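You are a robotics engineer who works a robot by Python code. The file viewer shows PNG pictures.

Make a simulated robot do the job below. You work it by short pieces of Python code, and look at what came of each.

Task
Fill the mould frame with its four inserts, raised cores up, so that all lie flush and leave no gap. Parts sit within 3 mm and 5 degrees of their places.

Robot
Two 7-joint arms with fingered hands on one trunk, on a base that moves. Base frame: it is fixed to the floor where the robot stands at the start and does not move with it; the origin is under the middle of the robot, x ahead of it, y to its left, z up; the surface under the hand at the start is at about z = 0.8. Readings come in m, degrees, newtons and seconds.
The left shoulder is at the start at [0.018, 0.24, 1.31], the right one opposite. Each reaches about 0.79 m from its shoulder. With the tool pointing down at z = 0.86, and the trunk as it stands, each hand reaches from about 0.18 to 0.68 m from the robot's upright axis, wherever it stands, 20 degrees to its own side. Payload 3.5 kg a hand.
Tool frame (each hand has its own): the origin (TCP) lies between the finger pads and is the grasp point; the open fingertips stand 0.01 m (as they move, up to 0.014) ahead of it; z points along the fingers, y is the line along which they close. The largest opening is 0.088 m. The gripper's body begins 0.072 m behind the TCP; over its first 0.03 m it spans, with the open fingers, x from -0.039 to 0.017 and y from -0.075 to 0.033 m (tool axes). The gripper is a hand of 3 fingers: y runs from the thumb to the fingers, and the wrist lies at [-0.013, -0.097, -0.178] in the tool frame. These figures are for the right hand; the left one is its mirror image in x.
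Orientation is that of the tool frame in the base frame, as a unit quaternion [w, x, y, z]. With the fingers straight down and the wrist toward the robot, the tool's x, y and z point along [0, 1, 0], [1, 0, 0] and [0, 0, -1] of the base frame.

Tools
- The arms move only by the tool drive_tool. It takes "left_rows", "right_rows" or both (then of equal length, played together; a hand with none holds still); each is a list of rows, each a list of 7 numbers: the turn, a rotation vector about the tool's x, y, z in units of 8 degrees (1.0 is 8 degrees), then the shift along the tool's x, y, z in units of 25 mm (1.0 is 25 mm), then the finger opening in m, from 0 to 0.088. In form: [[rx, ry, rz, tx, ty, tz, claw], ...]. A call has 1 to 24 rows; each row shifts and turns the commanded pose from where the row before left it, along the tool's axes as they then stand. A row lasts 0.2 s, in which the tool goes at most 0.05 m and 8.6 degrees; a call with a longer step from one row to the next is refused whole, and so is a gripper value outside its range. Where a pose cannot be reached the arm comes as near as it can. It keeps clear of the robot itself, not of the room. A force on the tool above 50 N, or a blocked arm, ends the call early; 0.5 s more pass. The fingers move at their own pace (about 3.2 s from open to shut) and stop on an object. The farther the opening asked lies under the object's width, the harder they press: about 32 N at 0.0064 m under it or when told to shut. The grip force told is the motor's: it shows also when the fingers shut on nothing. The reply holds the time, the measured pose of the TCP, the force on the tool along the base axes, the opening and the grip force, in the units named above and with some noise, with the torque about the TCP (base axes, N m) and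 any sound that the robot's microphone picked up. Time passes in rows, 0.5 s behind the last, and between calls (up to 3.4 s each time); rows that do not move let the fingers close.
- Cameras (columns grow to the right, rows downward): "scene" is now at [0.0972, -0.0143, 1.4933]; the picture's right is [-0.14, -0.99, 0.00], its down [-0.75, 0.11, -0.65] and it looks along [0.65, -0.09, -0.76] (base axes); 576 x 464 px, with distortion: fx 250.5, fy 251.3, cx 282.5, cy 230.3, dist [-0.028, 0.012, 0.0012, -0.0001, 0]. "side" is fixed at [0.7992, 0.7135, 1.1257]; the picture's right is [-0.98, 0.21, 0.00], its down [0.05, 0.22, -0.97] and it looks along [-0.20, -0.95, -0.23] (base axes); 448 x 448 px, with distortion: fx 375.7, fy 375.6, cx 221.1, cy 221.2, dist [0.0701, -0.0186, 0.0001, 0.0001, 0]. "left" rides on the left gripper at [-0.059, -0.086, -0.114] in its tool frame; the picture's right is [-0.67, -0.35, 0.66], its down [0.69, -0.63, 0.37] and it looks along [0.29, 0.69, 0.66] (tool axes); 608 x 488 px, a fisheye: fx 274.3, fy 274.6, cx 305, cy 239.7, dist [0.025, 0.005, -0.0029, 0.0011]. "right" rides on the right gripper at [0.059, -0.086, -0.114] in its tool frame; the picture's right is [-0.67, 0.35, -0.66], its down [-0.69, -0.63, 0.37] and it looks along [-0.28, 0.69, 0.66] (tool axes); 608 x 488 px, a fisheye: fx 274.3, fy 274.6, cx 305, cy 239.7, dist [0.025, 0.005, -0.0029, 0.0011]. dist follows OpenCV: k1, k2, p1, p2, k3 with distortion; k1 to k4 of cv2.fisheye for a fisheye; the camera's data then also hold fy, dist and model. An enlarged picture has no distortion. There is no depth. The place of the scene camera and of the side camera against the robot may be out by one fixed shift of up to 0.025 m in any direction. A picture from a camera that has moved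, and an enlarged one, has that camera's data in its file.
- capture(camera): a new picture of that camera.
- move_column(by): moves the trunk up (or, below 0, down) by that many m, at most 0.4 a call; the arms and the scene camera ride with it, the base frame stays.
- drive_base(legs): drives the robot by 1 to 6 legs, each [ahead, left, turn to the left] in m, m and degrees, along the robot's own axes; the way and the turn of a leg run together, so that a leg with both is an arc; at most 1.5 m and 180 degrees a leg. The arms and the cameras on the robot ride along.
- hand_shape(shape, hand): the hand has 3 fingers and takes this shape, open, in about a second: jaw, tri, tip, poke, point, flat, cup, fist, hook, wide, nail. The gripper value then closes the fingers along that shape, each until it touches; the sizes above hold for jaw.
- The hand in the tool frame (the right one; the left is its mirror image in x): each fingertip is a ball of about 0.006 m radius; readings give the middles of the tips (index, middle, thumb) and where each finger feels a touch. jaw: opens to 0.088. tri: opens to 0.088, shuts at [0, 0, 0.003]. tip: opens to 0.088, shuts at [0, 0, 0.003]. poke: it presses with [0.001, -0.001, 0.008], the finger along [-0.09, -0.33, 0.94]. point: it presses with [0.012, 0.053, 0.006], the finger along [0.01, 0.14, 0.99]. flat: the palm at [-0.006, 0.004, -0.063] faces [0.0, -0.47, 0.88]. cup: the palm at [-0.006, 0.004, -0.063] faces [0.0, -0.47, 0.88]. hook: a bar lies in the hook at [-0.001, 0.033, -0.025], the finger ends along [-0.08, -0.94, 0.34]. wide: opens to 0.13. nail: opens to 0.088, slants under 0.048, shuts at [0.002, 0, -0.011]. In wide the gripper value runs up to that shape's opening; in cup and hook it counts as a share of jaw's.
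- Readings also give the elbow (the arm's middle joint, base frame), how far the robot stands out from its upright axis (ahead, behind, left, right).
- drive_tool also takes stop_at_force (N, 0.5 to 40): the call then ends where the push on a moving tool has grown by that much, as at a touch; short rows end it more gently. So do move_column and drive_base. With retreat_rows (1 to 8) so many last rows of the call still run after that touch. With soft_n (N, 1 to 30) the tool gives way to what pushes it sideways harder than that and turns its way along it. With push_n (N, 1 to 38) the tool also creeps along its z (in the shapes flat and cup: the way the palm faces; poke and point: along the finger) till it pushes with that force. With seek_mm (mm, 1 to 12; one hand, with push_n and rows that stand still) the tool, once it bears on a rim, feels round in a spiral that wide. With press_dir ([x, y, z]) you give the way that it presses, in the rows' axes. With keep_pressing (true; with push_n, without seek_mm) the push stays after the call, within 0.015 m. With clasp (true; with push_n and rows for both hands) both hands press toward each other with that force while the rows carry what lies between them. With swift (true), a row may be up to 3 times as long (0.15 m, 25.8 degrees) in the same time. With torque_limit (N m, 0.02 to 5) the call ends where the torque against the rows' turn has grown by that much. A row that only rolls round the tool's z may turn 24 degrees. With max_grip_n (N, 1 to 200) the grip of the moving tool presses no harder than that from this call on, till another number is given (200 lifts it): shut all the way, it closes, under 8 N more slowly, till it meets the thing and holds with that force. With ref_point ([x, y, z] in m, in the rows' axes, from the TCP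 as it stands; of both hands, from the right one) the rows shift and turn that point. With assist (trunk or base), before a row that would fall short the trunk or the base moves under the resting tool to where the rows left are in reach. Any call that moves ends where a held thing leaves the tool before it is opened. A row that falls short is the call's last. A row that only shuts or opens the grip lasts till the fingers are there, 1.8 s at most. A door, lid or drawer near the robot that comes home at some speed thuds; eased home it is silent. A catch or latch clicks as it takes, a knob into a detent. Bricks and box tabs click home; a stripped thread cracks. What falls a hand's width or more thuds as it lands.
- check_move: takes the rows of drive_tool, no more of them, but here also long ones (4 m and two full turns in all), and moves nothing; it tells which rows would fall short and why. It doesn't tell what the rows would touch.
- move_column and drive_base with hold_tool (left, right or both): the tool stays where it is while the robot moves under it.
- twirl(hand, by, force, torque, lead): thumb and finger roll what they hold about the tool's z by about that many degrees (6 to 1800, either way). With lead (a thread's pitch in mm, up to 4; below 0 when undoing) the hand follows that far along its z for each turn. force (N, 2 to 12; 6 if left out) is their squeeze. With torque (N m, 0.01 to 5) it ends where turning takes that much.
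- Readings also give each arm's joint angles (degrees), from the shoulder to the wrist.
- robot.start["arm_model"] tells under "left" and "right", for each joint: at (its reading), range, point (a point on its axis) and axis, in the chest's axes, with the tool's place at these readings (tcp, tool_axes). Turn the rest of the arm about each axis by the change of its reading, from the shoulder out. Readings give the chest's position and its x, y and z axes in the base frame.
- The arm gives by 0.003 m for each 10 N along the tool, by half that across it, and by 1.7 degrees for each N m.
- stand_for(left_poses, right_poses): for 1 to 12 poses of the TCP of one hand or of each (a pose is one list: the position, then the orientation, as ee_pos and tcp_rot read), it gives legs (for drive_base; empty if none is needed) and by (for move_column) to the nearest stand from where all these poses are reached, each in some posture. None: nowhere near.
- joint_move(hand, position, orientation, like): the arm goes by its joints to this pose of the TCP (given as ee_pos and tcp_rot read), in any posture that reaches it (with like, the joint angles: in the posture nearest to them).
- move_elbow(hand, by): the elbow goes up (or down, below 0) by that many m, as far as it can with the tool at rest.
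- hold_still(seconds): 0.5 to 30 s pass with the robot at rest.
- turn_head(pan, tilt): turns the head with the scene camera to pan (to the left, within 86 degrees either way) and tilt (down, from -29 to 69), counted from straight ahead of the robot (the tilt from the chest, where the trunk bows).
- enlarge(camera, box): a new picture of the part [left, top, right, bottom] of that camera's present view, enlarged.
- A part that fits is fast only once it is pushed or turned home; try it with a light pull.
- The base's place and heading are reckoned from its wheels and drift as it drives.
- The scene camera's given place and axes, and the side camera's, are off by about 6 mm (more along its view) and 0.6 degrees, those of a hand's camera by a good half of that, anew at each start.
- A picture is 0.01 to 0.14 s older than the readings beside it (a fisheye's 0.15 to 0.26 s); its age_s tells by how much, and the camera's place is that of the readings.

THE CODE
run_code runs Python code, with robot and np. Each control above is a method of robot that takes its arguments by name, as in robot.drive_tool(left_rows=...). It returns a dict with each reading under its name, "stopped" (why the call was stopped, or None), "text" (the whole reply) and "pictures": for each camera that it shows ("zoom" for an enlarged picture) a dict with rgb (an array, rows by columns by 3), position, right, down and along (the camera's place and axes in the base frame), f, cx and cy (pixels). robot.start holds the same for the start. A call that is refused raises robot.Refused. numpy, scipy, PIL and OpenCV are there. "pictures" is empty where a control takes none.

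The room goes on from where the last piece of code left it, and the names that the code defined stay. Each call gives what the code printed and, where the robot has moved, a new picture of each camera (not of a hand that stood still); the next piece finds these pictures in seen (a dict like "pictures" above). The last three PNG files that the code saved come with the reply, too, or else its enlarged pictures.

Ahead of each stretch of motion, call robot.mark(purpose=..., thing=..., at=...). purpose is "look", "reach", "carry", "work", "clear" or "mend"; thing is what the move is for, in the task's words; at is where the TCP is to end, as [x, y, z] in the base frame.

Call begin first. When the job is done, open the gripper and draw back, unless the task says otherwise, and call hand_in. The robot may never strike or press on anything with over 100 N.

Request:
begin()

```text
The code runs in /workdir/runs/start0.
clock: 0.0
left_ee_pos: [0.3832, 0.1304, 1.044]
left_tcp_rot: [-0.001, 0.707, 0.707, -0.001]
left_force: [-0.2, -0.3, 0.0]
left_torque: [-0.01, 0.02, -0.01]
left_opening: 0.0877
left_finger_force: 0.0
left_shape: jaw
left_fingertips: [[-0.0053, 0.0489, 0.0018], [0.0087, 0.05, 0.003], [0.0003, -0.0504, 0.0009]]
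left_joint angles: [10.3, -6.0, -15.2, 130.8, 34.0, -132.1, 58.1]
left_elbow: [0.0906, 0.1991, 1.0184]
right_ee_pos: [0.4306, -0.1971, 1.0376]
right_tcp_rot: [0.0, 0.707, 0.707, 0.0]
right_force: [0.6, -1.0, -0.2]
right_torque: [0.02, -0.01, 0.02]
right_opening: 0.0877
right_finger_force: 0.1
right_shape: jaw
right_fingertips: [[0.0053, 0.0489, 0.002], [-0.0088, 0.0499, 0.0031], [-0.0004, -0.0505, 0.0013]]
right_joint angles: [15.6, 3.2, -3.3, 123.9, 43.9, -126.2, 52.7]
right_elbow: [0.1204, -0.2516, 1.0255]
trunk travel left (down, up): [-0.383, 0.072]
robot x, y, heading: [-0.0033, 0.0, 0.1]
stands out: [0.494, 0.23, 0.301, 0.303]
chest position: [-0.0245, 0.0, 1.3081]
chest axes: [[0.9999, 0.0, -0.0162], [0.0, 1.0, 0.0003], [0.0162, -0.0003, 0.9999]]
head pan, tilt: [-8.1, 48.4]
at 0 s; pictures: scene, right, left, side
```

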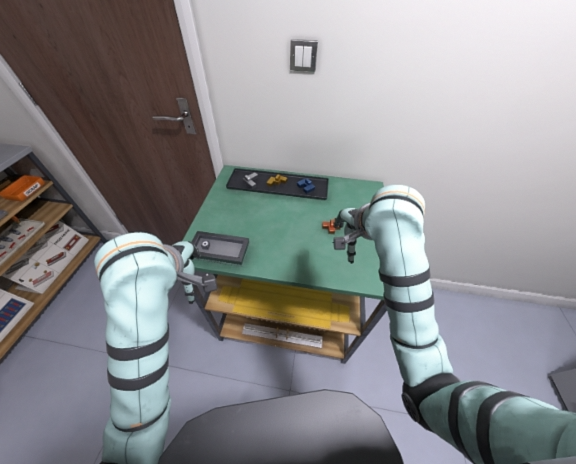

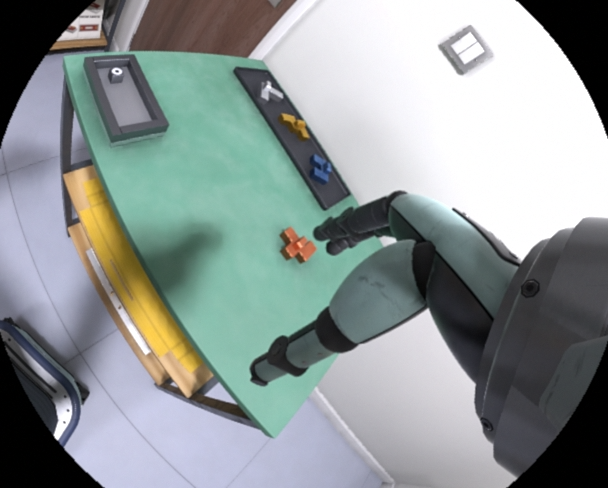

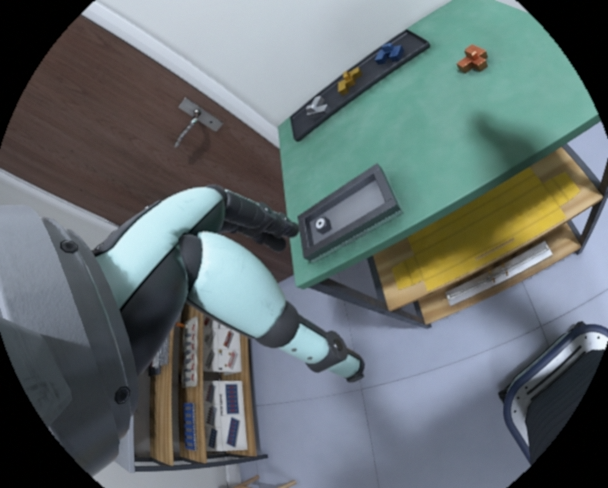

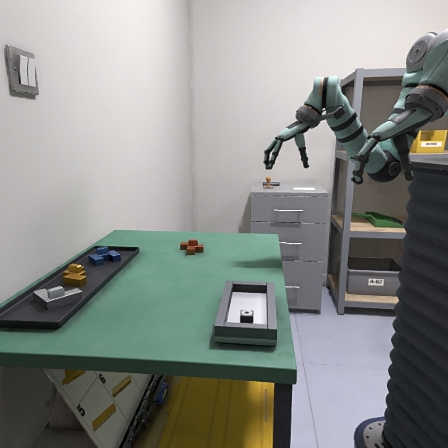

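```python
from PIL import Image
import pickle
print(robot.start.keys())
print(robot.start['arm_model'])
Z={}
def zoom(cam,box,name):
    r=robot.enlarge(camera=cam,box=box)
    p=r['pictures']['zoom']; Z[name]=p
    Image.fromarray(p['rgb']).save(name+'.png')
    print(name,{k:(v if k!='rgb' else v.shape) for k,v in p.items()})
    return p
zoom('scene',[180,210,270,285],'s_frame')
zoom('scene',[225,150,335,220],'s_tray')
zoom('scene',[300,200,360,250],'s_orange')
```

```text
dict_keys(['stopped', 'text', 'clock', 'left_ee_pos', 'left_tcp_rot', 'left_force', 'left_torque', 'left_opening', 'left_finger_force', 'left_shape', 'left_fingertips', 'left_joint angles', 'left_elbow', 'right_ee_pos', 'right_tcp_rot', 'right_force', 'right_torque', 'right_opening', 'right_finger_force', 'right_shape', 'right_fingertips', 'right_joint angles', 'right_elbow', 'trunk travel left (down, up)', 'robot x, y, heading', 'stands out', 'chest position', 'chest axes', 'head pan, tilt', 'pictures', 'arm_model'])
{'left': {'at': [10.28, -6.03, -15.19, 130.77, 33.97, -132.06, 58.13], 'range': [[-66.0, 170.0], [-23.0, 147.0], [-147.0, 147.0], [2.0, 144.0], [-164.0, 164.0], [-164.0, 164.0], [-172.0, 172.0]], 'point': [[0.0383, 0.1734, 0.0011], [0.0419, 0.2407, 0.0014], [0.0568, 0.2308, -0.0871], [0.1185, 0.1987, -0.2882], [0.1943, 0.1754, -0.2342], [0.3104, 0.1435, -0.0816], [0.3442, 0.1436, -0.1249]], 'axis': [[0.0004, -0.9554, -0.2953], [0.9837, -0.0527, 0.1717], [-0.1652, 0.1097, 0.9801], [-0.3258, -0.9441, 0.0507], [-0.5972, 0.1639, -0.7852], [-0.8873, -0.4576, -0.0576], [-0.6148, -0.0003, 0.7887]], 'slides': [False, False, False, False, False, False, False], 'tcp': [0.4102, 0.1309, -0.2578], 'tool_axes': [[-0.0004, 1.0, 0.0], [0.9999, 0.0004, 0.0164], [0.0164, 0.0, -0.9999]]}, 'right': {'at':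 [15.62, 3.21, -3.28, 123.92, 43.91, -126.15, 52.69], 'range': [[-66.0, 170.0], [-23.0, 147.0], [-147.0, 147.0], [2.0, 144.0], [-164.0, 164.0], [-164.0, 164.0], [-172.0, 172.0]], 'point': [[0.0383, -0.1726, 0.0012], [0.0437, -0.2398, 0.0019], [0.0674, -0.244, -0.0851], [0.1504, -0.2497, -0.281], [0.2314, -0.2358, -0.2314], [0.3574, -0.2089, -0.0859], [0.3912, -0.2089, -0.1293]], 'axis': [[-0.0004, -0.9553, 0.2958], [-0.9627, -0.0796, -0.2584], [0.2625, -0.0458, -0.9639], [0.12, -0.9896, 0.0796], [0.648, 0.1389, 0.7489], [0.8507, -0.5249, 0.0291], [0.6148, -0.0002, -0.7887]], 'slides': [False, False, False, False, False, False, False], 'tcp': [0.4571, -0.1962, -0.2621], 'tool_axes': [[0.0, 1.0, -0.0003], [0.9999, 0.0, 0.0164], [0.0164, -0.0003, -0.9999]]}}
s_frame {'position': array([ 0.0972, -0.0143,  1.4933]), 'right': array([-0.1404, -0.9901,  0.002 ]), 'down': array([-0.7508,  0.1051, -0.6521]), 'along': array([ 0.6455, -0.093 , -0.7581]), 'f': 1537.8, 'cx': 642.5, 'cy': 124.9, 'age_s': 0.045, 'rgb': (461, 576, 3)}
s_tray {'position': array([ 0.0972, -0.0143,  1.4933]), 'right': array([-0.1404, -0.9901,  0.002 ]), 'down': array([-0.7508,  0.1051, -0.6521]), 'along': array([ 0.6455, -0.093 , -0.7581]), 'f': 1304.7, 'cx': 300.9, 'cy': 466.6, 'age_s': 0.045, 'rgb': (461, 576, 3)}
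s_orange {'position': array([ 0.0972, -0.0143,  1.4933]), 'right': array([-0.1404, -0.9901,  0.002 ]), 'down': array([-0.7508,  0.1051, -0.6521]), 'along': array([ 0.6455, -0.093 , -0.7581]), 'f': 2306.7, 'cx': -151.0, 'cy': 279.4, 'age_s': 0.045, 'rgb': (461, 576, 3)}
at 0 s; pictures: s_frame.png, s_tray.png, s_orange.png
```

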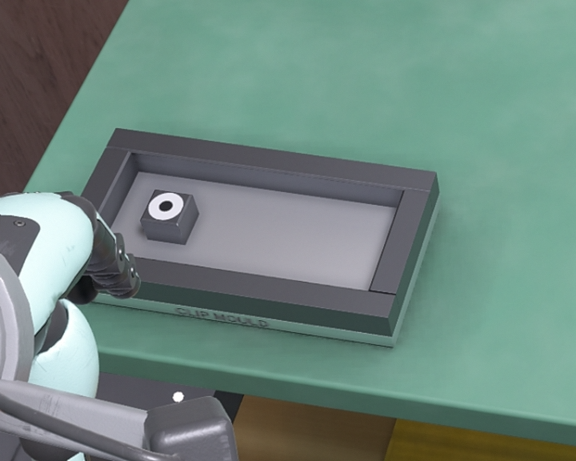

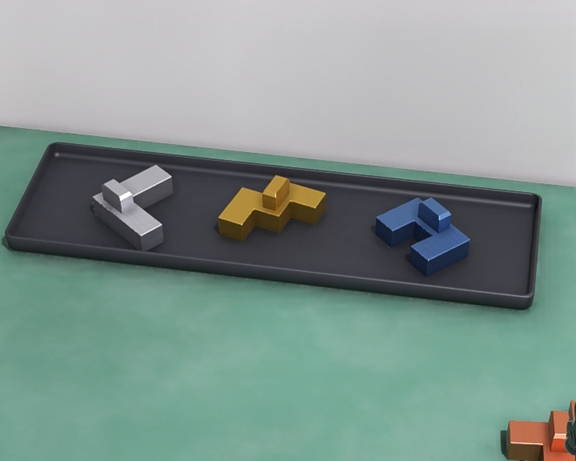

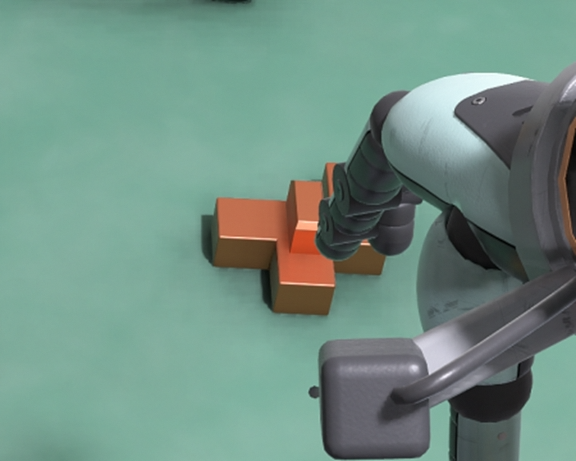

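```python
zoom('right',[260,210,335,280],'r_orange')
zoom('right',[235,60,365,215],'r_tray')
zoom('right',[65,40,185,150],'r_frame')
```

```text
r_orange {'position': array([ 0.3451, -0.1369,  1.1505]), 'right': array([ 0.3508, -0.6696,  0.6546]), 'down': array([-0.6291, -0.6863, -0.3648]), 'along': array([ 0.6937, -0.2838, -0.662 ]), 'f': 2196.8, 'cx': 365.2, 'cy': 260.6, 'age_s': 0.215, 'rgb': (608, 608, 3)}
r_tray {'position': array([ 0.3451, -0.1369,  1.1505]), 'right': array([ 0.3508, -0.6696,  0.6546]), 'down': array([-0.6291, -0.6863, -0.3648]), 'along': array([ 0.6937, -0.2838, -0.662 ]), 'f': 888.7, 'cx': 323.8, 'cy': 688.0, 'age_s': 0.215, 'rgb': (608, 608, 3)}
r_frame {'position': array([ 0.3451, -0.1369,  1.1505]), 'right': array([ 0.3508, -0.6696,  0.6546]), 'down': array([-0.6291, -0.6863, -0.3648]), 'along': array([ 0.6937, -0.2838, -0.662 ]), 'f': 592.1, 'cx': 893.2, 'cy': 781.7, 'age_s': 0.215, 'rgb': (608, 608, 3)}
at 0 s; pictures: r_orange.png, r_tray.png, r_frame.png
```

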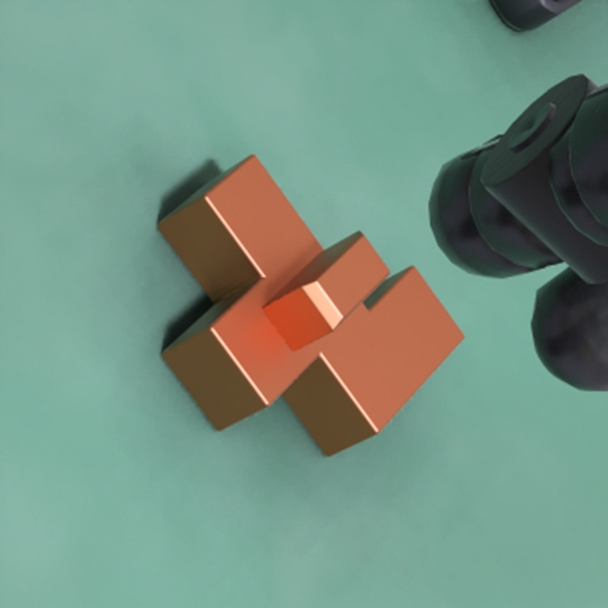

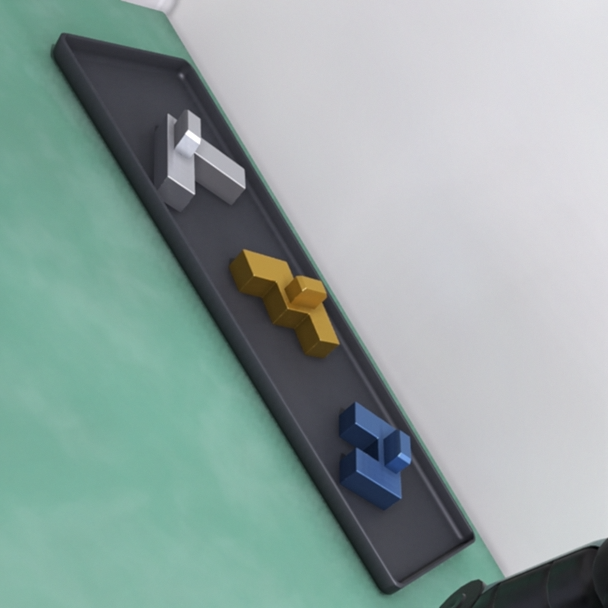

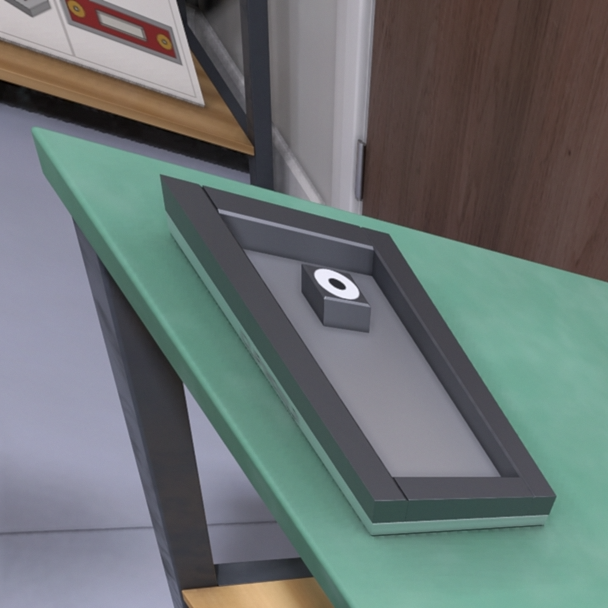

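```python
zoom('side',[200,265,295,360],'d_frame')
zoom('side',[20,225,140,325],'d_tray')
zoom('side',[165,222,220,272],'d_orange')
```

```text
d_frame {'position': array([0.7992, 0.7135, 1.1257]), 'right': array([-0.9785,  0.206 ,  0.    ]), 'down': array([ 0.0468,  0.2224, -0.9738]), 'along': array([-0.2006, -0.9529, -0.2273]), 'f': 1777.1, 'cx': 99.6, 'cy': -204.7, 'age_s': 0.055, 'rgb': (448, 448, 3)}
d_tray {'position': array([0.7992, 0.7135, 1.1257]), 'right': array([-0.9785,  0.206 ,  0.    ]), 'down': array([ 0.0468,  0.2224, -0.9738]), 'along': array([-0.2006, -0.9529, -0.2273]), 'f': 1436.8, 'cx': 755.6, 'cy': 20.0, 'age_s': 0.055, 'rgb': (448, 448, 3)}
d_orange {'position': array([0.7992, 0.7135, 1.1257]), 'right': array([-0.9785,  0.206 ,  0.    ]), 'down': array([ 0.0468,  0.2224, -0.9738]), 'along': array([-0.2006, -0.9529, -0.2273]), 'f': 3066.5, 'cx': 457.0, 'cy': 13.7, 'age_s': 0.055, 'rgb': (448, 448, 3)}
at 0 s; pictures: d_frame.png, d_tray.png, d_orange.png
```

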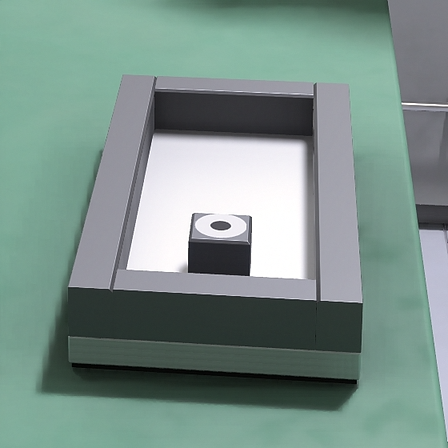

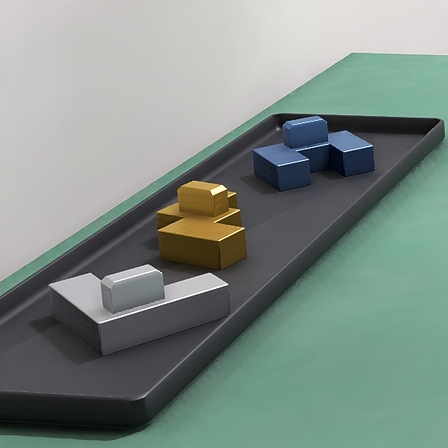

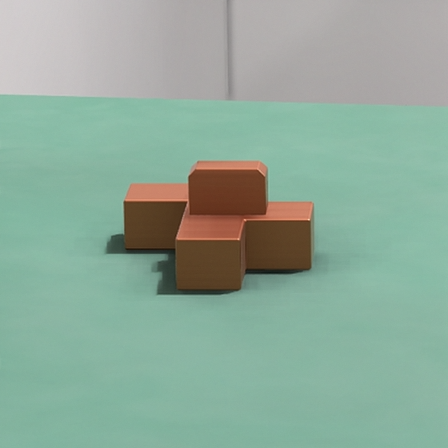

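```python
zoom('left',[285,150,415,275],'l_frame')
zoom('left',[290,25,420,135],'l_tray')
zoom('left',[440,30,505,90],'l_orange')
```

```text
l_frame {'position': array([0.298 , 0.0695, 1.1555]), 'right': array([-0.3488, -0.6699, -0.6555]), 'down': array([-0.6299,  0.6854, -0.3654]), 'along': array([ 0.694 ,  0.2854, -0.661 ]), 'f': 1184.7, 'cx': 89.4, 'cy': 434.4, 'age_s': 0.176, 'rgb': (608, 608, 3)}
l_tray {'position': array([0.298 , 0.0695, 1.1555]), 'right': array([-0.3488, -0.6699, -0.6555]), 'down': array([-0.6299,  0.6854, -0.3654]), 'along': array([ 0.694 ,  0.2854, -0.661 ]), 'f': 945.7, 'cx': 71.5, 'cy': 985.7, 'age_s': 0.176, 'rgb': (608, 608, 3)}
l_orange {'position': array([0.298 , 0.0695, 1.1555]), 'right': array([-0.3488, -0.6699, -0.6555]), 'down': array([-0.6299,  0.6854, -0.3654]), 'along': array([ 0.694 ,  0.2854, -0.661 ]), 'f': 1115.0, 'cx': -660.8, 'cy': 1334.1, 'age_s': 0.176, 'rgb': (608, 608, 3)}
at 0 s; pictures: l_frame.png, l_tray.png, l_orange.png
```

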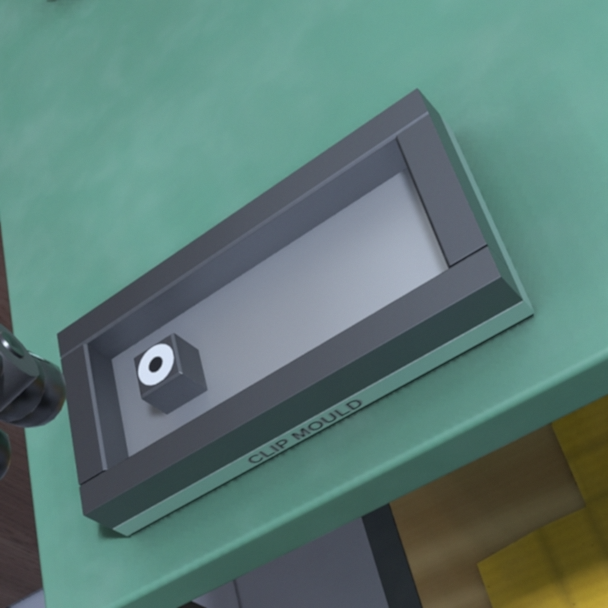

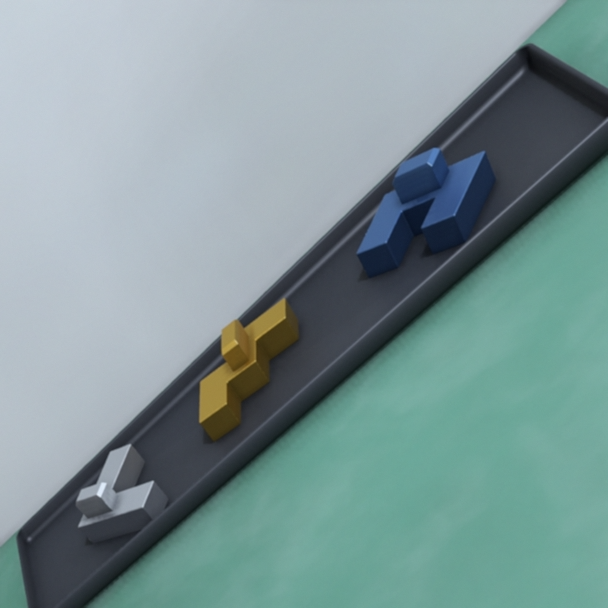

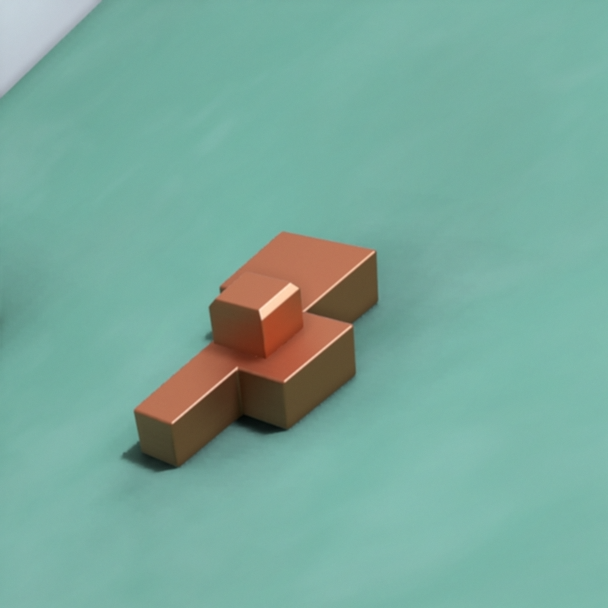

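```python
import cv2
from scipy.spatial.transform import Rotation as Rot
from scipy.optimize import least_squares
np.set_printoptions(precision=4,suppress=True,linewidth=160)
def camR(p):
    M=np.array([p['right'],p['down'],p['along']]).T
    u,s,vt=np.linalg.svd(M); return u@vt
def ray(p,uv):
    d=camR(p)@np.array([(uv[0]-p['cx'])/p['f'],(uv[1]-p['cy'])/p['f'],1]); return np.array(p['position']),d/np.linalg.norm(d)
def tri(obs):
    A=np.zeros((3,3));b=np.zeros(3);L=[]
    for n,uv in obs.items():
        o,d=ray(Z[n],uv);M=np.eye(3)-np.outer(d,d);A+=M;b+=M@o;L.append((o,M))
    x=np.linalg.solve(A,b); return x,[round(1000*np.linalg.norm(M@(x-o)),1) for o,M in L]
P={'FL':{'s_frame':(116,128),'r_frame':(388,234),'d_frame':(68,289),'l_frame':(58,334)},
'FR':{'s_frame':(436,172),'r_frame':(555,497),'d_frame':(122,75),'l_frame':(417,89)},
'NR':{'s_frame':(390,318),'r_frame':(376,501),'d_frame':(349,85),'l_frame':(500,277)},
'NL':{'r_frame':(161,175),'d_frame':(362,303),'l_frame':(83,513)},
'pin':{'s_frame':(165.5,206),'r_frame':(337,284),'d_frame':(219,226),'l_frame':(155,364)},
'o1':{'s_orange':(217,198),'r_orange':(253,154),'d_orange':(176,238),'l_orange':(135,410)},
'o2':{'s_orange':(215,236),'r_orange':(206,197),'d_orange':(241,239),'l_orange':(173,422)},
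'o3':{'s_orange':(276,282),'r_orange':(212,328),'d_orange':(311,221),'l_orange':(284,380)},
'o4':{'s_orange':(334,285),'r_orange':(268,404),'d_orange':(314,203),'l_orange':(352,323)},
'o2b':{'s_orange':(213,266),'r_orange':(159,227),'d_orange':(240,290),'l_orange':(178,466)},
'o3b':{'s_orange':(272,311),'r_orange':(163,355),'d_orange':(310,270),'l_orange':(287,429)},
}
for k,v in P.items(): print(k,*tri(v))
print({k:(v if k!='rgb' else 0) for k,v in robot.start['pictures']['right'].items()})
print({k:(v if k!='rgb' else 0) for k,v in robot.start['pictures']['scene'].items()})
print(robot.start['right_ee_pos'],robot.start['right_tcp_rot'])
r=robot.capture(camera='right');print(r.keys()); print(r['text'])
```

```text
FL [0.6979 0.1971 0.834 ] [np.float64(2.2), np.float64(2.5), np.float64(4.7), np.float64(2.4)]
FR [0.641  0.0226 0.8342] [np.float64(0.6), np.float64(2.7), np.float64(4.7), np.float64(3.5)]
NR [0.5499 0.0513 0.8345] [np.float64(2.2), np.float64(1.4), np.float64(3.8), np.float64(3.7)]
NL [0.6072 0.2242 0.835 ] [np.float64(1.9), np.float64(3.4), np.float64(3.0)]
pin [0.6378 0.1662 0.8349] [np.float64(2.3), np.float64(2.5), np.float64(4.9), np.float64(2.4)]
o1 [ 0.6901 -0.2431  0.8227] [np.float64(3.5), np.float64(2.5), np.float64(4.2), np.float64(4.6)]
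o2 [ 0.6697 -0.2384  0.8231] [np.float64(2.4), np.float64(2.2), np.float64(3.5), np.float64(4.0)]
o3 [ 0.644  -0.2555  0.8228] [np.float64(2.8), np.float64(2.1), np.float64(3.1), np.float64(4.0)]
o4 [ 0.6398 -0.2759  0.8228] [np.float64(4.0), np.float64(2.4), np.float64(3.1), np.float64(4.4)]
o2b [ 0.6702 -0.239   0.8054] [np.float64(3.3), np.float64(2.2), np.float64(3.5), np.float64(4.6)]
o3b [ 0.6444 -0.2558  0.8053] [np.float64(3.5), np.float64(2.1), np.float64(3.4), np.float64(4.7)]
{'position': array([ 0.3451, -0.1369,  1.1505]), 'right': array([ 0.3508, -0.6696,  0.6546]), 'down': array([-0.6291, -0.6863, -0.3648]), 'along': array([ 0.6937, -0.2838, -0.662 ]), 'f': 274.3, 'cx': 305.0, 'cy': 239.7, 'fy': 274.6, 'dist': array([ 0.025 ,  0.005 , -0.0029,  0.0011]), 'model': 'fisheye', 'age_s': 0.215, 'rgb': 0}
{'position': array([ 0.0972, -0.0143,  1.4933]), 'right': array([-0.1404, -0.9901,  0.002 ]), 'down': array([-0.7508,  0.1051, -0.6521]), 'along': array([ 0.6455, -0.093 , -0.7581]), 'f': 250.5, 'cx': 282.5, 'cy': 230.3, 'fy': 251.3, 'dist': array([-0.028 ,  0.012 ,  0.0012, -0.0001,  0.    ]), 'model': 'radial', 'age_s': 0.045, 'rgb': 0}
[0.4306, -0.1971, 1.0376] [0.0, 0.707, 0.707, 0.0]
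dict_keys(['stopped', 'text', 'taken', 'pictures'])
taken
at 0 s; pictures: none, as the robot has not moved
```

```python
def proj_raw(p,X):
    X=np.atleast_2d(X); c=(X-p['position'])@camR(p)
    if p.get('model')=='fisheye':
        r=np.hypot(c[:,0],c[:,1]); th=np.arctan2(r,c[:,2]); k=p['dist']
        td=th*(1+k[0]*th**2+k[1]*th**4+k[2]*th**6+k[3]*th**8)
        return np.c_[p['f']*td*c[:,0]/r+p['cx'],p['fy']*td*c[:,1]/r+p['cy']]
    x=c[:,0]/c[:,2];y=c[:,1]/c[:,2]
    if 'dist' in p:
        k=p['dist'];r2=x*x+y*y;g=1+k[0]*r2+k[1]*r2**2+k[4]*r2**3
        x,y=x*g+2*k[2]*x*y+k[3]*(r2+2*x*x),y*g+k[2]*(r2+2*y*y)+2*k[3]*x*y
    return np.c_[p['f']*x+p['cx'],p.get('fy',p['f'])*y+p['cy']]
def rectify(p,cx,cy,z,hw,hh,s=4000,pf=None):
    # image up = +x, image right = -y
    W=int(2*hw*s);H=int(2*hh*s)
    u,v=np.meshgrid(np.arange(W),np.arange(H))
    X=np.c_[cx-(v.ravel()-H/2)/s,cy-(u.ravel()-W/2)/s,np.full(u.size,z)]
    q=(pf or proj_raw)(p,X).astype(np.float32)
    return cv2.remap(p['rgb'],q[:,0].reshape(H,W),q[:,1].reshape(H,W),cv2.INTER_CUBIC)
def onplane(p,uv,z):
    o,d=ray(p,uv); return o+d*(z-o[2])/d[2]
for k,v in {'V':{'s_tray':(118,188),'r_tray':(189,123),'d_tray':(132,270),'l_tray':(95,486)},
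 'W':{'s_tray':(276,186),'r_tray':(310,285),'d_tray':(203,186),'l_tray':(235,333)},
 'U':{'s_tray':(435,207),'r_tray':(399,445),'d_tray':(305,121),'l_tray':(420,162)},
 'F':{'r_orange':(352,268),'d_orange':(228,165),'l_orange':(254,291)}}.items(): print(k,*tri(v))
a=rectify(Z['s_tray'],0.89,-0.1,0.826,0.17,0.09,3500)
b=rectify(Z['s_frame'],0.624,0.124,0.834,0.17,0.09,3500)
Image.fromarray(np.vstack([a,b])).save('a.png')
```

```text
V [0.9599 0.0102 0.8431] [np.float64(2.5), np.float64(5.5), np.float64(4.8), np.float64(2.6)]
W [ 0.947  -0.1151  0.8416] [np.float64(2.7), np.float64(4.1), np.float64(4.4), np.float64(3.0)]
U [ 0.9017 -0.2342  0.8415] [np.float64(4.5), np.float64(6.0), np.float64(4.5), np.float64(2.7)]
F [ 0.6689 -0.2684  0.8395] [np.float64(1.7), np.float64(4.0), np.float64(2.9)]
at 0 s; pictures: a.png
```

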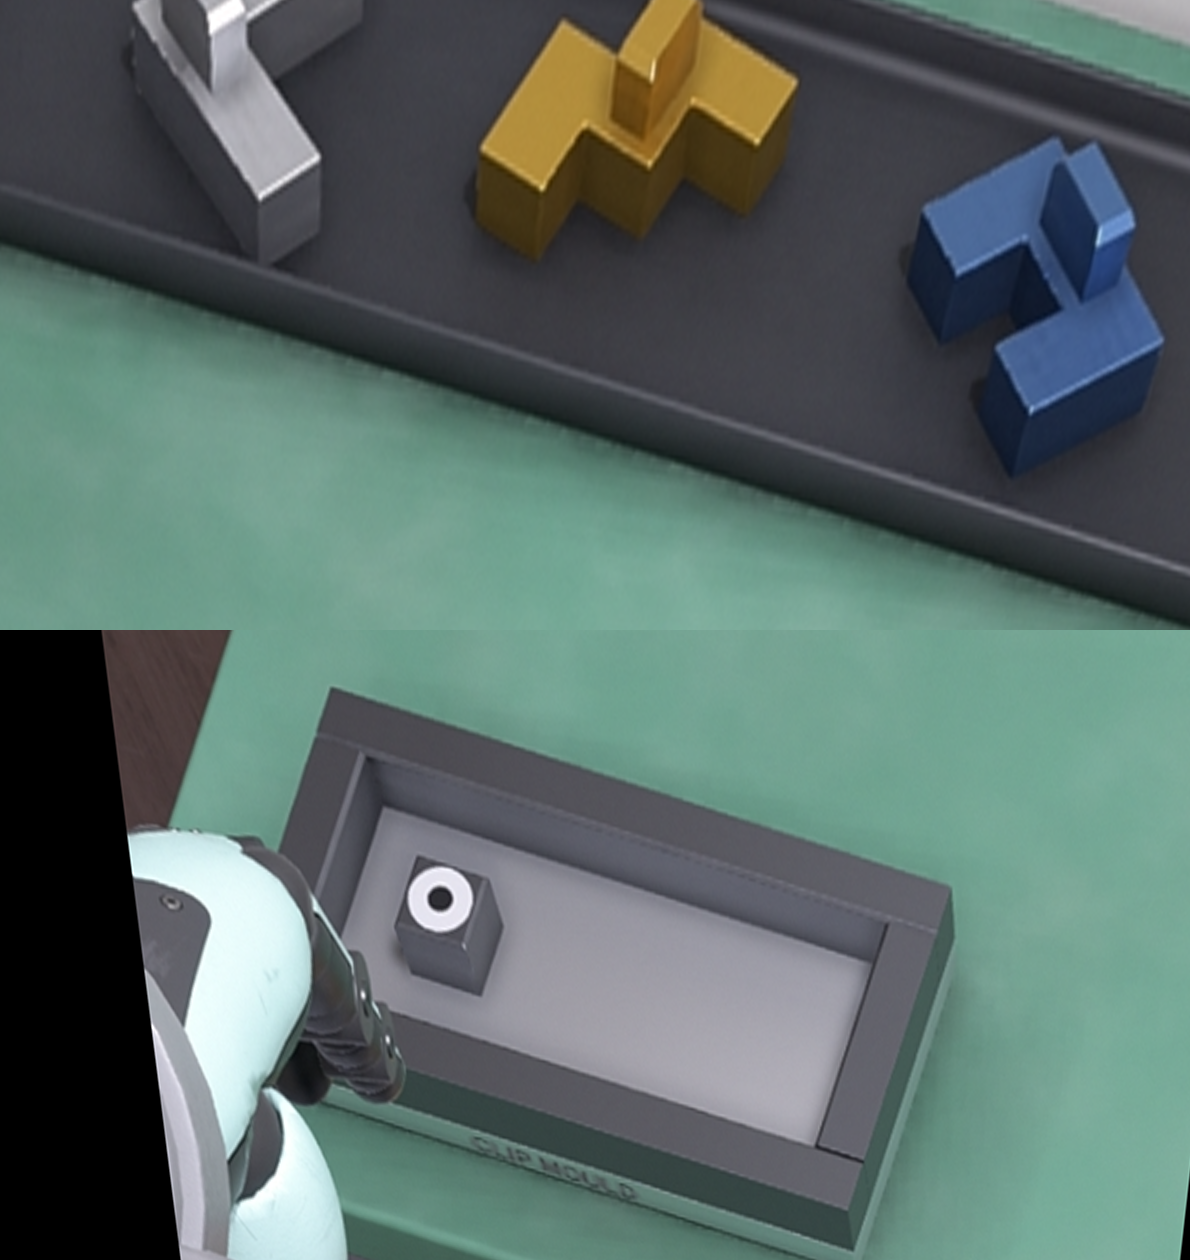

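```python
S0=robot.start['pictures']
ctr={'V':[0.965,-0.005,0.825],'W':[0.945,-0.115,0.825],'U':[0.9,-0.228,0.825],'F':[0.672,-0.272,0.822]}
def zoomat(cam,X,rad,name,raw=None,save=False):
    p=raw or robot.capture(camera=cam)['pictures'][cam]
    X=np.array(X); rad=np.broadcast_to(rad,3)
    pts=np.array([X+rad*np.array([np.cos(a),np.sin(a),s]) for a in np.linspace(0,2*np.pi,16) for s in(-1,1)])
    q=proj_raw(p,pts);H,W=p['rgb'].shape[:2]
    box=[int(max(0,q[:,0].min())),int(max(0,q[:,1].min())),int(min(W,q[:,0].max()+1)),int(min(H,q[:,1].max()+1))]
    z=robot.enlarge(camera=cam,box=box)['pictures']['zoom']; z['cam']=cam; Z[name]=z
    if save: Image.fromarray(z['rgb']).save(name+'.png')
    return z
rows=[]
for cam in ['scene','right','left','side']:
    row=[]
    for k,c in ctr.items():
        z=zoomat(cam,c,[0.055,0.055,0.02],f'{cam}0_{k}',S0[cam])
        row.append(rectify(z,c[0],c[1],c[2],0.06,0.06,3000))
    rows.append(np.hstack(row))
    zoomat(cam,[0.624,0.124,0.82],[0.085,0.115,0.018],f'{cam}0_frame',S0[cam])
Image.fromarray(np.vstack(rows[:2])).save('a.png');Image.fromarray(np.vstack(rows[2:])).save('b.png')
```

```text
at 0 s; pictures: a.png, b.png
```

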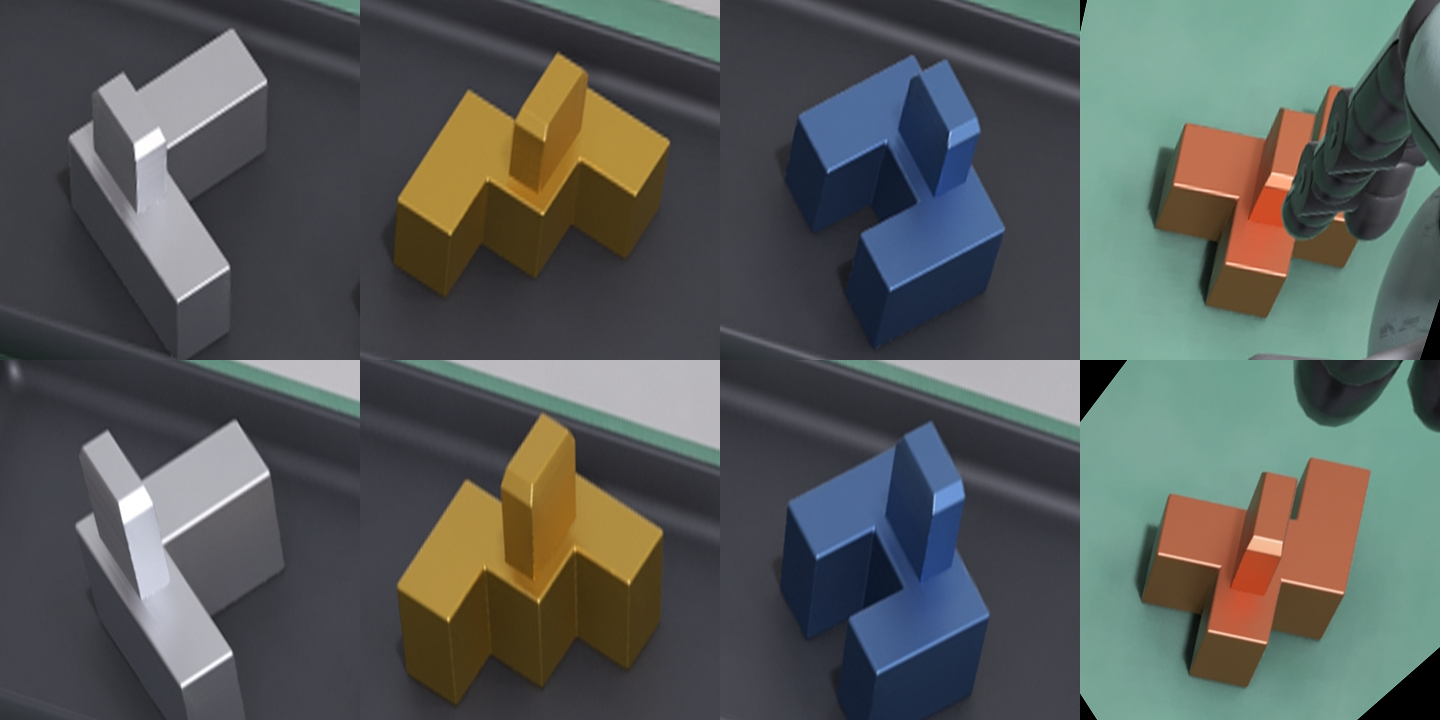

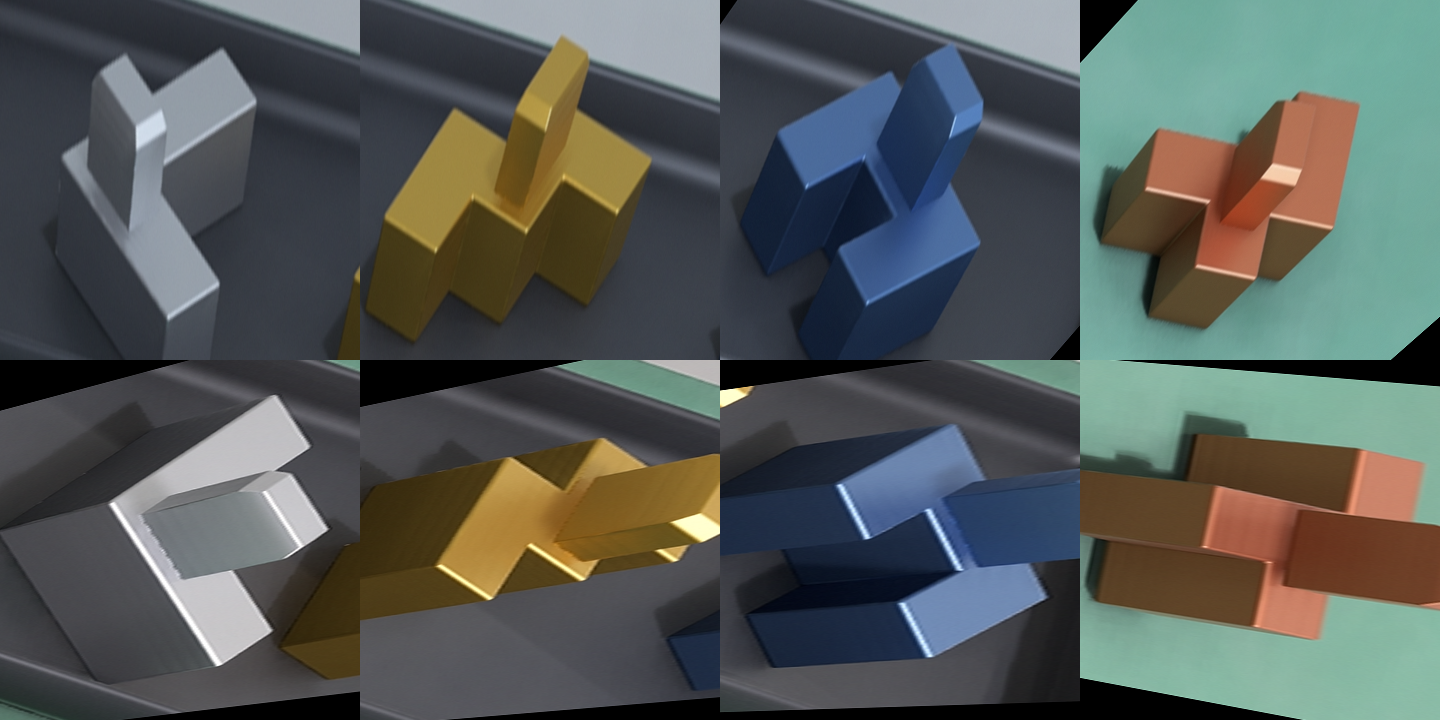

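```python
import itertools,time
from scipy.ndimage import map_coordinates, gaussian_filter
CELLS={'V':[(0,0),(-1,0),(-2,0),(0,-1),(0,-2)],'W':[(0,0),(1,0),(1,-1),(0,1),(-1,1)],
'U':[(0,0),(1,0),(-1,0),(1,1),(-1,1)],'F':[(0,0),(0,1),(-1,0),(0,-1),(1,-1)]}
free={(x,y) for x in(-1,0,1) for y in range(-3,4)}-{(0,2)}
def rotc(c,k):
    for _ in range(k%4): c=(-c[1],c[0])
    return c
opts={n:[(k,o,frozenset((rotc(c,k)[0]+o[0],rotc(c,k)[1]+o[1]) for c in cs)) for k in range(4) for o in free] for n,cs in CELLS.items()}
opts={n:[o for o in v if o[2]<=free] for n,v in opts.items()}
for s in itertools.product(*opts.values()):
    if len(set().union(*[o[2] for o in s]))==20: print('solution',[(n,o[0]*90,o[1]) for n,o in zip(opts,s)])
def outline(cs):
    E={}
    for x,y in cs:
        c=[(x-.5,y-.5),(x+.5,y-.5),(x+.5,y+.5),(x-.5,y+.5)]
        for i,nb in enumerate([(x,y-1),(x+1,y),(x,y+1),(x-1,y)]):
            if nb not in cs: E[c[i]]=c[(i+1)%4]
    p=[next(iter(E))]
    while E[p[-1]]!=p[0]: p.append(E[p[-1]])
    p=np.array(p);V=[];N=[]
    for i in range(len(p)):
        a=p[i]-p[i-1];b=p[(i+1)%len(p)]-p[i]
        if abs(a@b)<.5: V.append(p[i]);N.append(np.array([-a[1],a[0]])+np.array([-b[1],b[0]]))
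    return np.array(V),np.array(N)
OUT={n:outline(c) for n,c in CELLS.items()}
def geom(n,Q,boxes=False):
    c,g,h,L,Wd,Hc,ch=Q['dim']
    E=[];B=[]
    if n=='frame':
        wall,cl,dep,fch,pg=Q['fdim']
        sq=np.array([(-1,-1),(1,-1),(1,1),(-1,1)])
        inn=np.array([1.5*c+cl,3.5*c+cl]);out=inn+wall
        def ring(hs,z,o=(0,0)):
            v=np.c_[sq*hs+o,np.full(4,z)];return [(v[i],v[(i+1)%4]) for i in range(4)]
        def vert(hs,z0,z1,o=(0,0)):
            return [(np.r_[s*hs+o,z0],np.r_[s*hs+o,z1]) for s in sq]
        ph=np.array([c/2-pg]*2);po=np.array([0,2*c])
        E=ring(out,0)+ring(inn,-dep)+vert(out,0,-dep)+ring(ph,-dep,po)+vert(ph,-fch,-dep,po)+ring(out,-dep)+ring(inn+fch,0)
        if boxes:
            for i2,zt in((inn,-fch),(inn+fch/2,-fch/2),(inn+fch,0)):
                B+=[([i2[0],-out[1],-.03],[out[0],out[1],zt]),([-out[0],-out[1],-.03],[-i2[0],out[1],zt]),([-out[0],i2[1],-.03],[out[0],out[1],zt]),([-out[0],-out[1],-.03],[out[0],-i2[1],zt])]
            B+=[(np.r_[po-ph,-dep],np.r_[po+ph,0]),([-out[0],-out[1],-.03],[out[0],out[1],-dep])]
    else:
        V,N=OUT[n];v=V*c+N*g;m=len(v)
        T=np.c_[v,np.zeros(m)];Bo=np.c_[v,np.full(m,-h)]
        E=[(T[i],T[(i+1)%m]) for i in range(m)]+[(Bo[i],Bo[(i+1)%m]) for i in range(m)]+[(T[i],Bo[i]) for i in range(m)]
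        ox,oy=Q['core'+n]
        pr=[(-L/2,0),(-L/2,Hc-ch),(-L/2+ch,Hc),(L/2-ch,Hc),(L/2,Hc-ch),(L/2,0)]
        for s in(-1,1):
            q=np.array([(ox+a,oy+s*Wd/2,b) for a,b in pr]);E+=[(q[i],q[(i+1)%6]) for i in range(6)]
        E+=[((ox+a,oy-Wd/2,b),(ox+a,oy+Wd/2,b)) for a,b in pr]
        if boxes:
            cs=CELLS[n]
            for a in cs:
                for b in[(a[0]+1,a[1]),(a[0],a[1]+1)]:
                    if b in cs:B.append(([(a[0]-.5)*c+g,(a[1]-.5)*c+g,-h],[(b[0]+.5)*c-g,(b[1]+.5)*c-g,0]))
            B+=[([ox-L/2,oy-Wd/2,-.002],[ox+L/2,oy+Wd/2,Hc-ch]),([ox-L/2+ch,oy-Wd/2,0],[ox+L/2-ch,oy+Wd/2,Hc])]
    return (np.array(E,float),np.array(B,float)) if boxes else np.array(E,float)
def poseT(v):  # x,y,z,yaw,rx,ry
    T=np.eye(4);T[:3,:3]=Rot.from_rotvec([v[4],v[5],0]).as_matrix()@Rot.from_rotvec([0,0,v[3]]).as_matrix();T[:3,3]=v[:3];return T
def Tpose(T):
    z=T[:3,2];ax=np.cross([0,0,1],z);s=np.linalg.norm(ax);rv=ax/s*np.arctan2(s,z[2]) if s>1e-9 else np.zeros(3)
    M=Rot.from_rotvec(-rv).as_matrix()@T[:3,:3];return np.r_[T[:3,3],np.arctan2(M[1,0],M[0,0]),rv[:2]]
def camT(p,Q):
    R=camR(p);k=Q['cam_'+p['cam']]
    if p.get('shot') in Q: k=k+Q[p['shot']]
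    return R@Rot.from_rotvec(k[3:]).as_matrix(),p['position']+R@k[:3]
def projQ(p,X,Q):
    R,t=camT(p,Q);c=(X-t)@R
    return np.c_[p['f']*c[:,0]/c[:,2]+p['cx'],p['f']*c[:,1]/c[:,2]+p['cy']]
def occluded(X,o,objs,Q,eps=1.5e-4):
    occ=np.zeros(len(X),bool)
    for n,key in objs:
        T=poseT(Q[key]);_,B=geom(n,Q,True)
        x=(X-T[:3,3])@T[:3,:3];oo=(o-T[:3,3])@T[:3,:3];d=oo-x;d[np.abs(d)<1e-9]=1e-9
        for lo,hi in B:
            t1=(lo+eps-x)/d;t2=(hi-eps-x)/d
            a=np.minimum(t1,t2).max(1);b=np.maximum(t1,t2).min(1)
            occ|=(b>a)&(b>0)
    return occ
def find(vn,objs,Q,rng_mm,step=0.002,thr=1.5):
    p=Z[vn]
    if 'sm' not in p: p['sm']=gaussian_filter(np.sqrt(p['rgb'].astype(float)*255),(1,1,0))
    im=p['sm'];H,W=im.shape[:2];R,o=camT(p,Q);out=[]
    for n,key in objs:
        E=geom(n,Q);T=poseT(Q[key]);idx=[];ts=[]
        for i,(a,b) in enumerate(E):
            l=np.linalg.norm(b-a);m=max(1,int((l-.002)/step));idx+=[i]*m;ts+=list(.5+(np.arange(m)-(m-1)/2)*step/l)
        idx=np.array(idx);ts=np.array(ts)
        Ew=E@T[:3,:3].T+T[:3,3];d=Ew[idx,1]-Ew[idx,0];X=Ew[idx,0]+d*ts[:,None]
        q=projQ(p,X,Q);tq=projQ(p,X+d*.01,Q)-q;tq/=np.linalg.norm(tq,axis=1)[:,None];nq=np.c_[-tq[:,1],tq[:,0]]
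        v=X-o;dist=np.linalg.norm(v,axis=1);w=np.cross(v,d);w/=np.linalg.norm(w,axis=1)[:,None]
        ppm=np.abs(((projQ(p,X+w*.001,Q)-q)*nq).sum(1))
        rng=np.maximum(ppm*rng_mm,2.5)
        ok=~occluded(X,o,objs,Q)&(q[:,0]>rng+1)&(q[:,0]<W-2-rng)&(q[:,1]>rng+1)&(q[:,1]<H-2-rng)&((v@R)[:,2]>0)
        if 'mask' in p:
            qi=np.clip(q.astype(int),0,[W-1,H-1]);ok&=~p['mask'][qi[:,1],qi[:,0]]
        idx,ts,q,nq,ppm,rng=[a[ok] for a in(idx,ts,q,nq,ppm,rng)]
        if not len(idx):continue
        s=np.linspace(-1,1,61)[None]*rng[:,None]
        def smp(s):
            P=q[:,None]+nq[:,None]*s[...,None]
            return np.stack([map_coordinates(im[...,c],[P[...,1],P[...,0]],order=1,mode='nearest') for c in range(3)],-1)
        G=np.linalg.norm(smp(s+.75)-smp(s-.75),axis=2)/1.5
        Gw=G*(1-.35*np.linspace(-1,1,61)**2)
        pk=np.zeros_like(G,bool);pk[:,1:-1]=(G[:,1:-1]>=G[:,:-2])&(G[:,1:-1]>=G[:,2:])
        j=(Gw*pk).argmax(1);ar=np.arange(len(j));ok=pk[ar,j]&(G[ar,j]>thr)
        tgt=q+nq*s[ar,j][:,None]
        out.append(dict(v=vn,n=n,key=key,idx=idx[ok],t=ts[ok],tgt=tgt[ok],nq=nq[ok],ppm=ppm[ok],G=G[ar,j][ok],qall=q))
    return out
def resid(M,Q,mm=False):
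    G={};r=[]
    for m in M:
        if (m['n'],m['key']) not in G:
            T=poseT(Q[m['key']]);G[m['n'],m['key']]=geom(m['n'],Q)@T[:3,:3].T+T[:3,3]
        E=G[m['n'],m['key']][m['idx']];X=E[:,0]+(E[:,1]-E[:,0])*m['t'][:,None]
        e=((projQ(Z[m['v']],X,Q)-m['tgt'])*m['nq']).sum(1)
        if mm:r.append(e/m['ppm']);continue
        e=e/np.hypot(.5,.12*m['ppm'])
        r.append(np.sign(e)*np.sqrt(np.log1p(e*e))*np.clip(m['G']/8,.3,1)*.6)
    return r if mm else np.concatenate(r)
def fit(views,Q,free,rngs=(3,1.5,.8),prior={},extra=None,verbose=True):
    # free: key -> sigma array (0 = fixed)
    Q={k:np.array(v,float) for k,v in Q.items()}
    sl=[(k,i,s) for k,sg in free.items() for i,s in enumerate(np.broadcast_to(sg,len(Q[k]))) if s>0]
    sig=np.array([s for _,_,s in sl]);mu=np.array([prior.get(k,Q[k])[i] for k,i,_ in sl],float)
    def setx(x):
        for (k,i,_),v in zip(sl,x):Q[k][i]=v
    for rg in rngs:
        M=[m for vn,objs in views.items() for m in find(vn,objs,Q,rg) if len(m['idx'])]
        def f(x):
            setx(x);return np.r_[resid(M,Q),(x-mu)/sig,extra(Q) if extra else []]
        s=least_squares(f,np.array([Q[k][i] for k,i,_ in sl]),x_scale=sig,max_nfev=12);setx(s.x)
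    if verbose:
        print(' | '.join(f"{m['v']}:{m['n']} n{len(e)} {np.median(np.abs(e)):.2f}" for m,e in zip(M,resid(M,Q,True))))
    return Q,M
def overlay(vn,objs,Q,size=None):
    im=Z[vn]['rgb'].copy()
    for m in find(vn,objs,Q,.1,step=.001,thr=-1):
        for q in m['qall']:cv2.circle(im,(int(q[0]*16),int(q[1]*16)),10,(255,0,255),-1,cv2.LINE_AA,4)
    return im
def sheet(ims,name,cols=3):
    H=max(i.shape[0] for i in ims);W=max(i.shape[1] for i in ims);rows=-(-len(ims)//cols)
    S=np.zeros((H*rows,W*cols,3),np.uint8)
    for k,i in enumerate(ims):S[k//cols*H:k//cols*H+i.shape[0],k%cols*W:k%cols*W+i.shape[1]]=i
    Image.fromarray(S).save(name)
d2r=np.pi/180
Q={'dim':np.array([.022,.0005,.017,.027,.012,.016,.003]),'fdim':np.array([.014,.0005,.017,.0015,.0005]),
'coreV':np.array([-.011,0]),'coreW':np.array([.011,0]),'coreU':np.array([0.,0]),'coreF':np.array([-.003,0])}
for c in['scene','side','left','right']:Q['cam_'+c]=np.zeros(6)
for n,p in Z.items():
    if 'cam' not in p:p['cam']={'s':'scene','r':'right','l':'left','d':'side'}[n[0]]
# point bundle first
pts=dict(P);pts.update({'V1':{'s_tray':(140,233),'r_tray':(167,178),'d_tray':(230,285),'l_tray':(153,483)},
 'W1':{'s_tray':(220,218),'r_tray':(246,250),'d_tray':(222,241),'l_tray':(200,422)},
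 'U1':{'s_tray':(470,238),'r_tray':(402,486),'l_tray':(486,152)},
 'U2':{'s_tray':(390,229),'r_tray':(355,422),'d_tray':(310,160),'l_tray':(384,245)}})
pts.pop('V1');pts.pop('U2')
cams=['scene','side','left','right']
CS={'scene':[.012]*3+[.008]*3,'side':[.012]*3+[.008]*3,'left':[.0025]*3+[.004]*3,'right':[.0025]*3+[.004]*3}
def f(x):
    for i,c in enumerate(cams):Q['cam_'+c]=x[6*i:6*i+6].copy()
    X=x[24:].reshape(-1,3);r=[x[:24]/np.concatenate([CS[c] for c in cams])]
    for Xi,ob in zip(X,pts.values()):
        for n,uv in ob.items():r.append((projQ(Z[n],Xi[None],Q)[0]-uv)/1.5)
    return np.concatenate(r)
s=least_squares(f,np.r_[np.zeros(24),np.concatenate([tri(o)[0] for o in pts.values()])],loss='soft_l1',x_scale=.01);e=f(s.x)
print(np.abs(e).max(),{c:Q['cam_'+c] for c in cams});print(dict(zip(pts,s.x[24:].reshape(-1,3))))
```

```text
solution [('V', 90, (-1, 3)), ('W', 270, (0, 1)), ('U', 0, (0, -3)), ('F', 90, (0, -1))]
7.2272176116446945 {'scene': array([-0.0034, -0.0014,  0.0112, -0.0027,  0.0006,  0.0027]), 'side': array([ 0.0024,  0.0094, -0.0063,  0.0016, -0.0029,  0.0039]), 'left': array([ 0.001 ,  0.    , -0.0013,  0.0008, -0.0008,  0.0012]), 'right': array([ 0.0002, -0.0011,  0.0003, -0.0004, -0.0003, -0.0004])}
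{'FL': array([0.7016, 0.1997, 0.8288]), 'FR': array([0.6443, 0.0241, 0.829 ]), 'NR': array([0.5531, 0.0536, 0.8286]), 'NL': array([0.6108, 0.2291, 0.829 ]), 'pin': array([0.6415, 0.1689, 0.8295]), 'o1': array([ 0.6926, -0.2428,  0.818 ]), 'o2': array([ 0.6722, -0.2387,  0.8184]), 'o3': array([ 0.6464, -0.2557,  0.8182]), 'o4': array([ 0.6421, -0.2756,  0.8183]), 'o2b': array([ 0.6729, -0.2389,  0.8005]), 'o3b': array([ 0.6469, -0.2557,  0.8004]), 'W1': array([ 0.9363, -0.0668,  0.8222]), 'U1': array([ 0.8818, -0.258 ,  0.8227])}
at 0 s; pictures: none, as the robot has not moved
```

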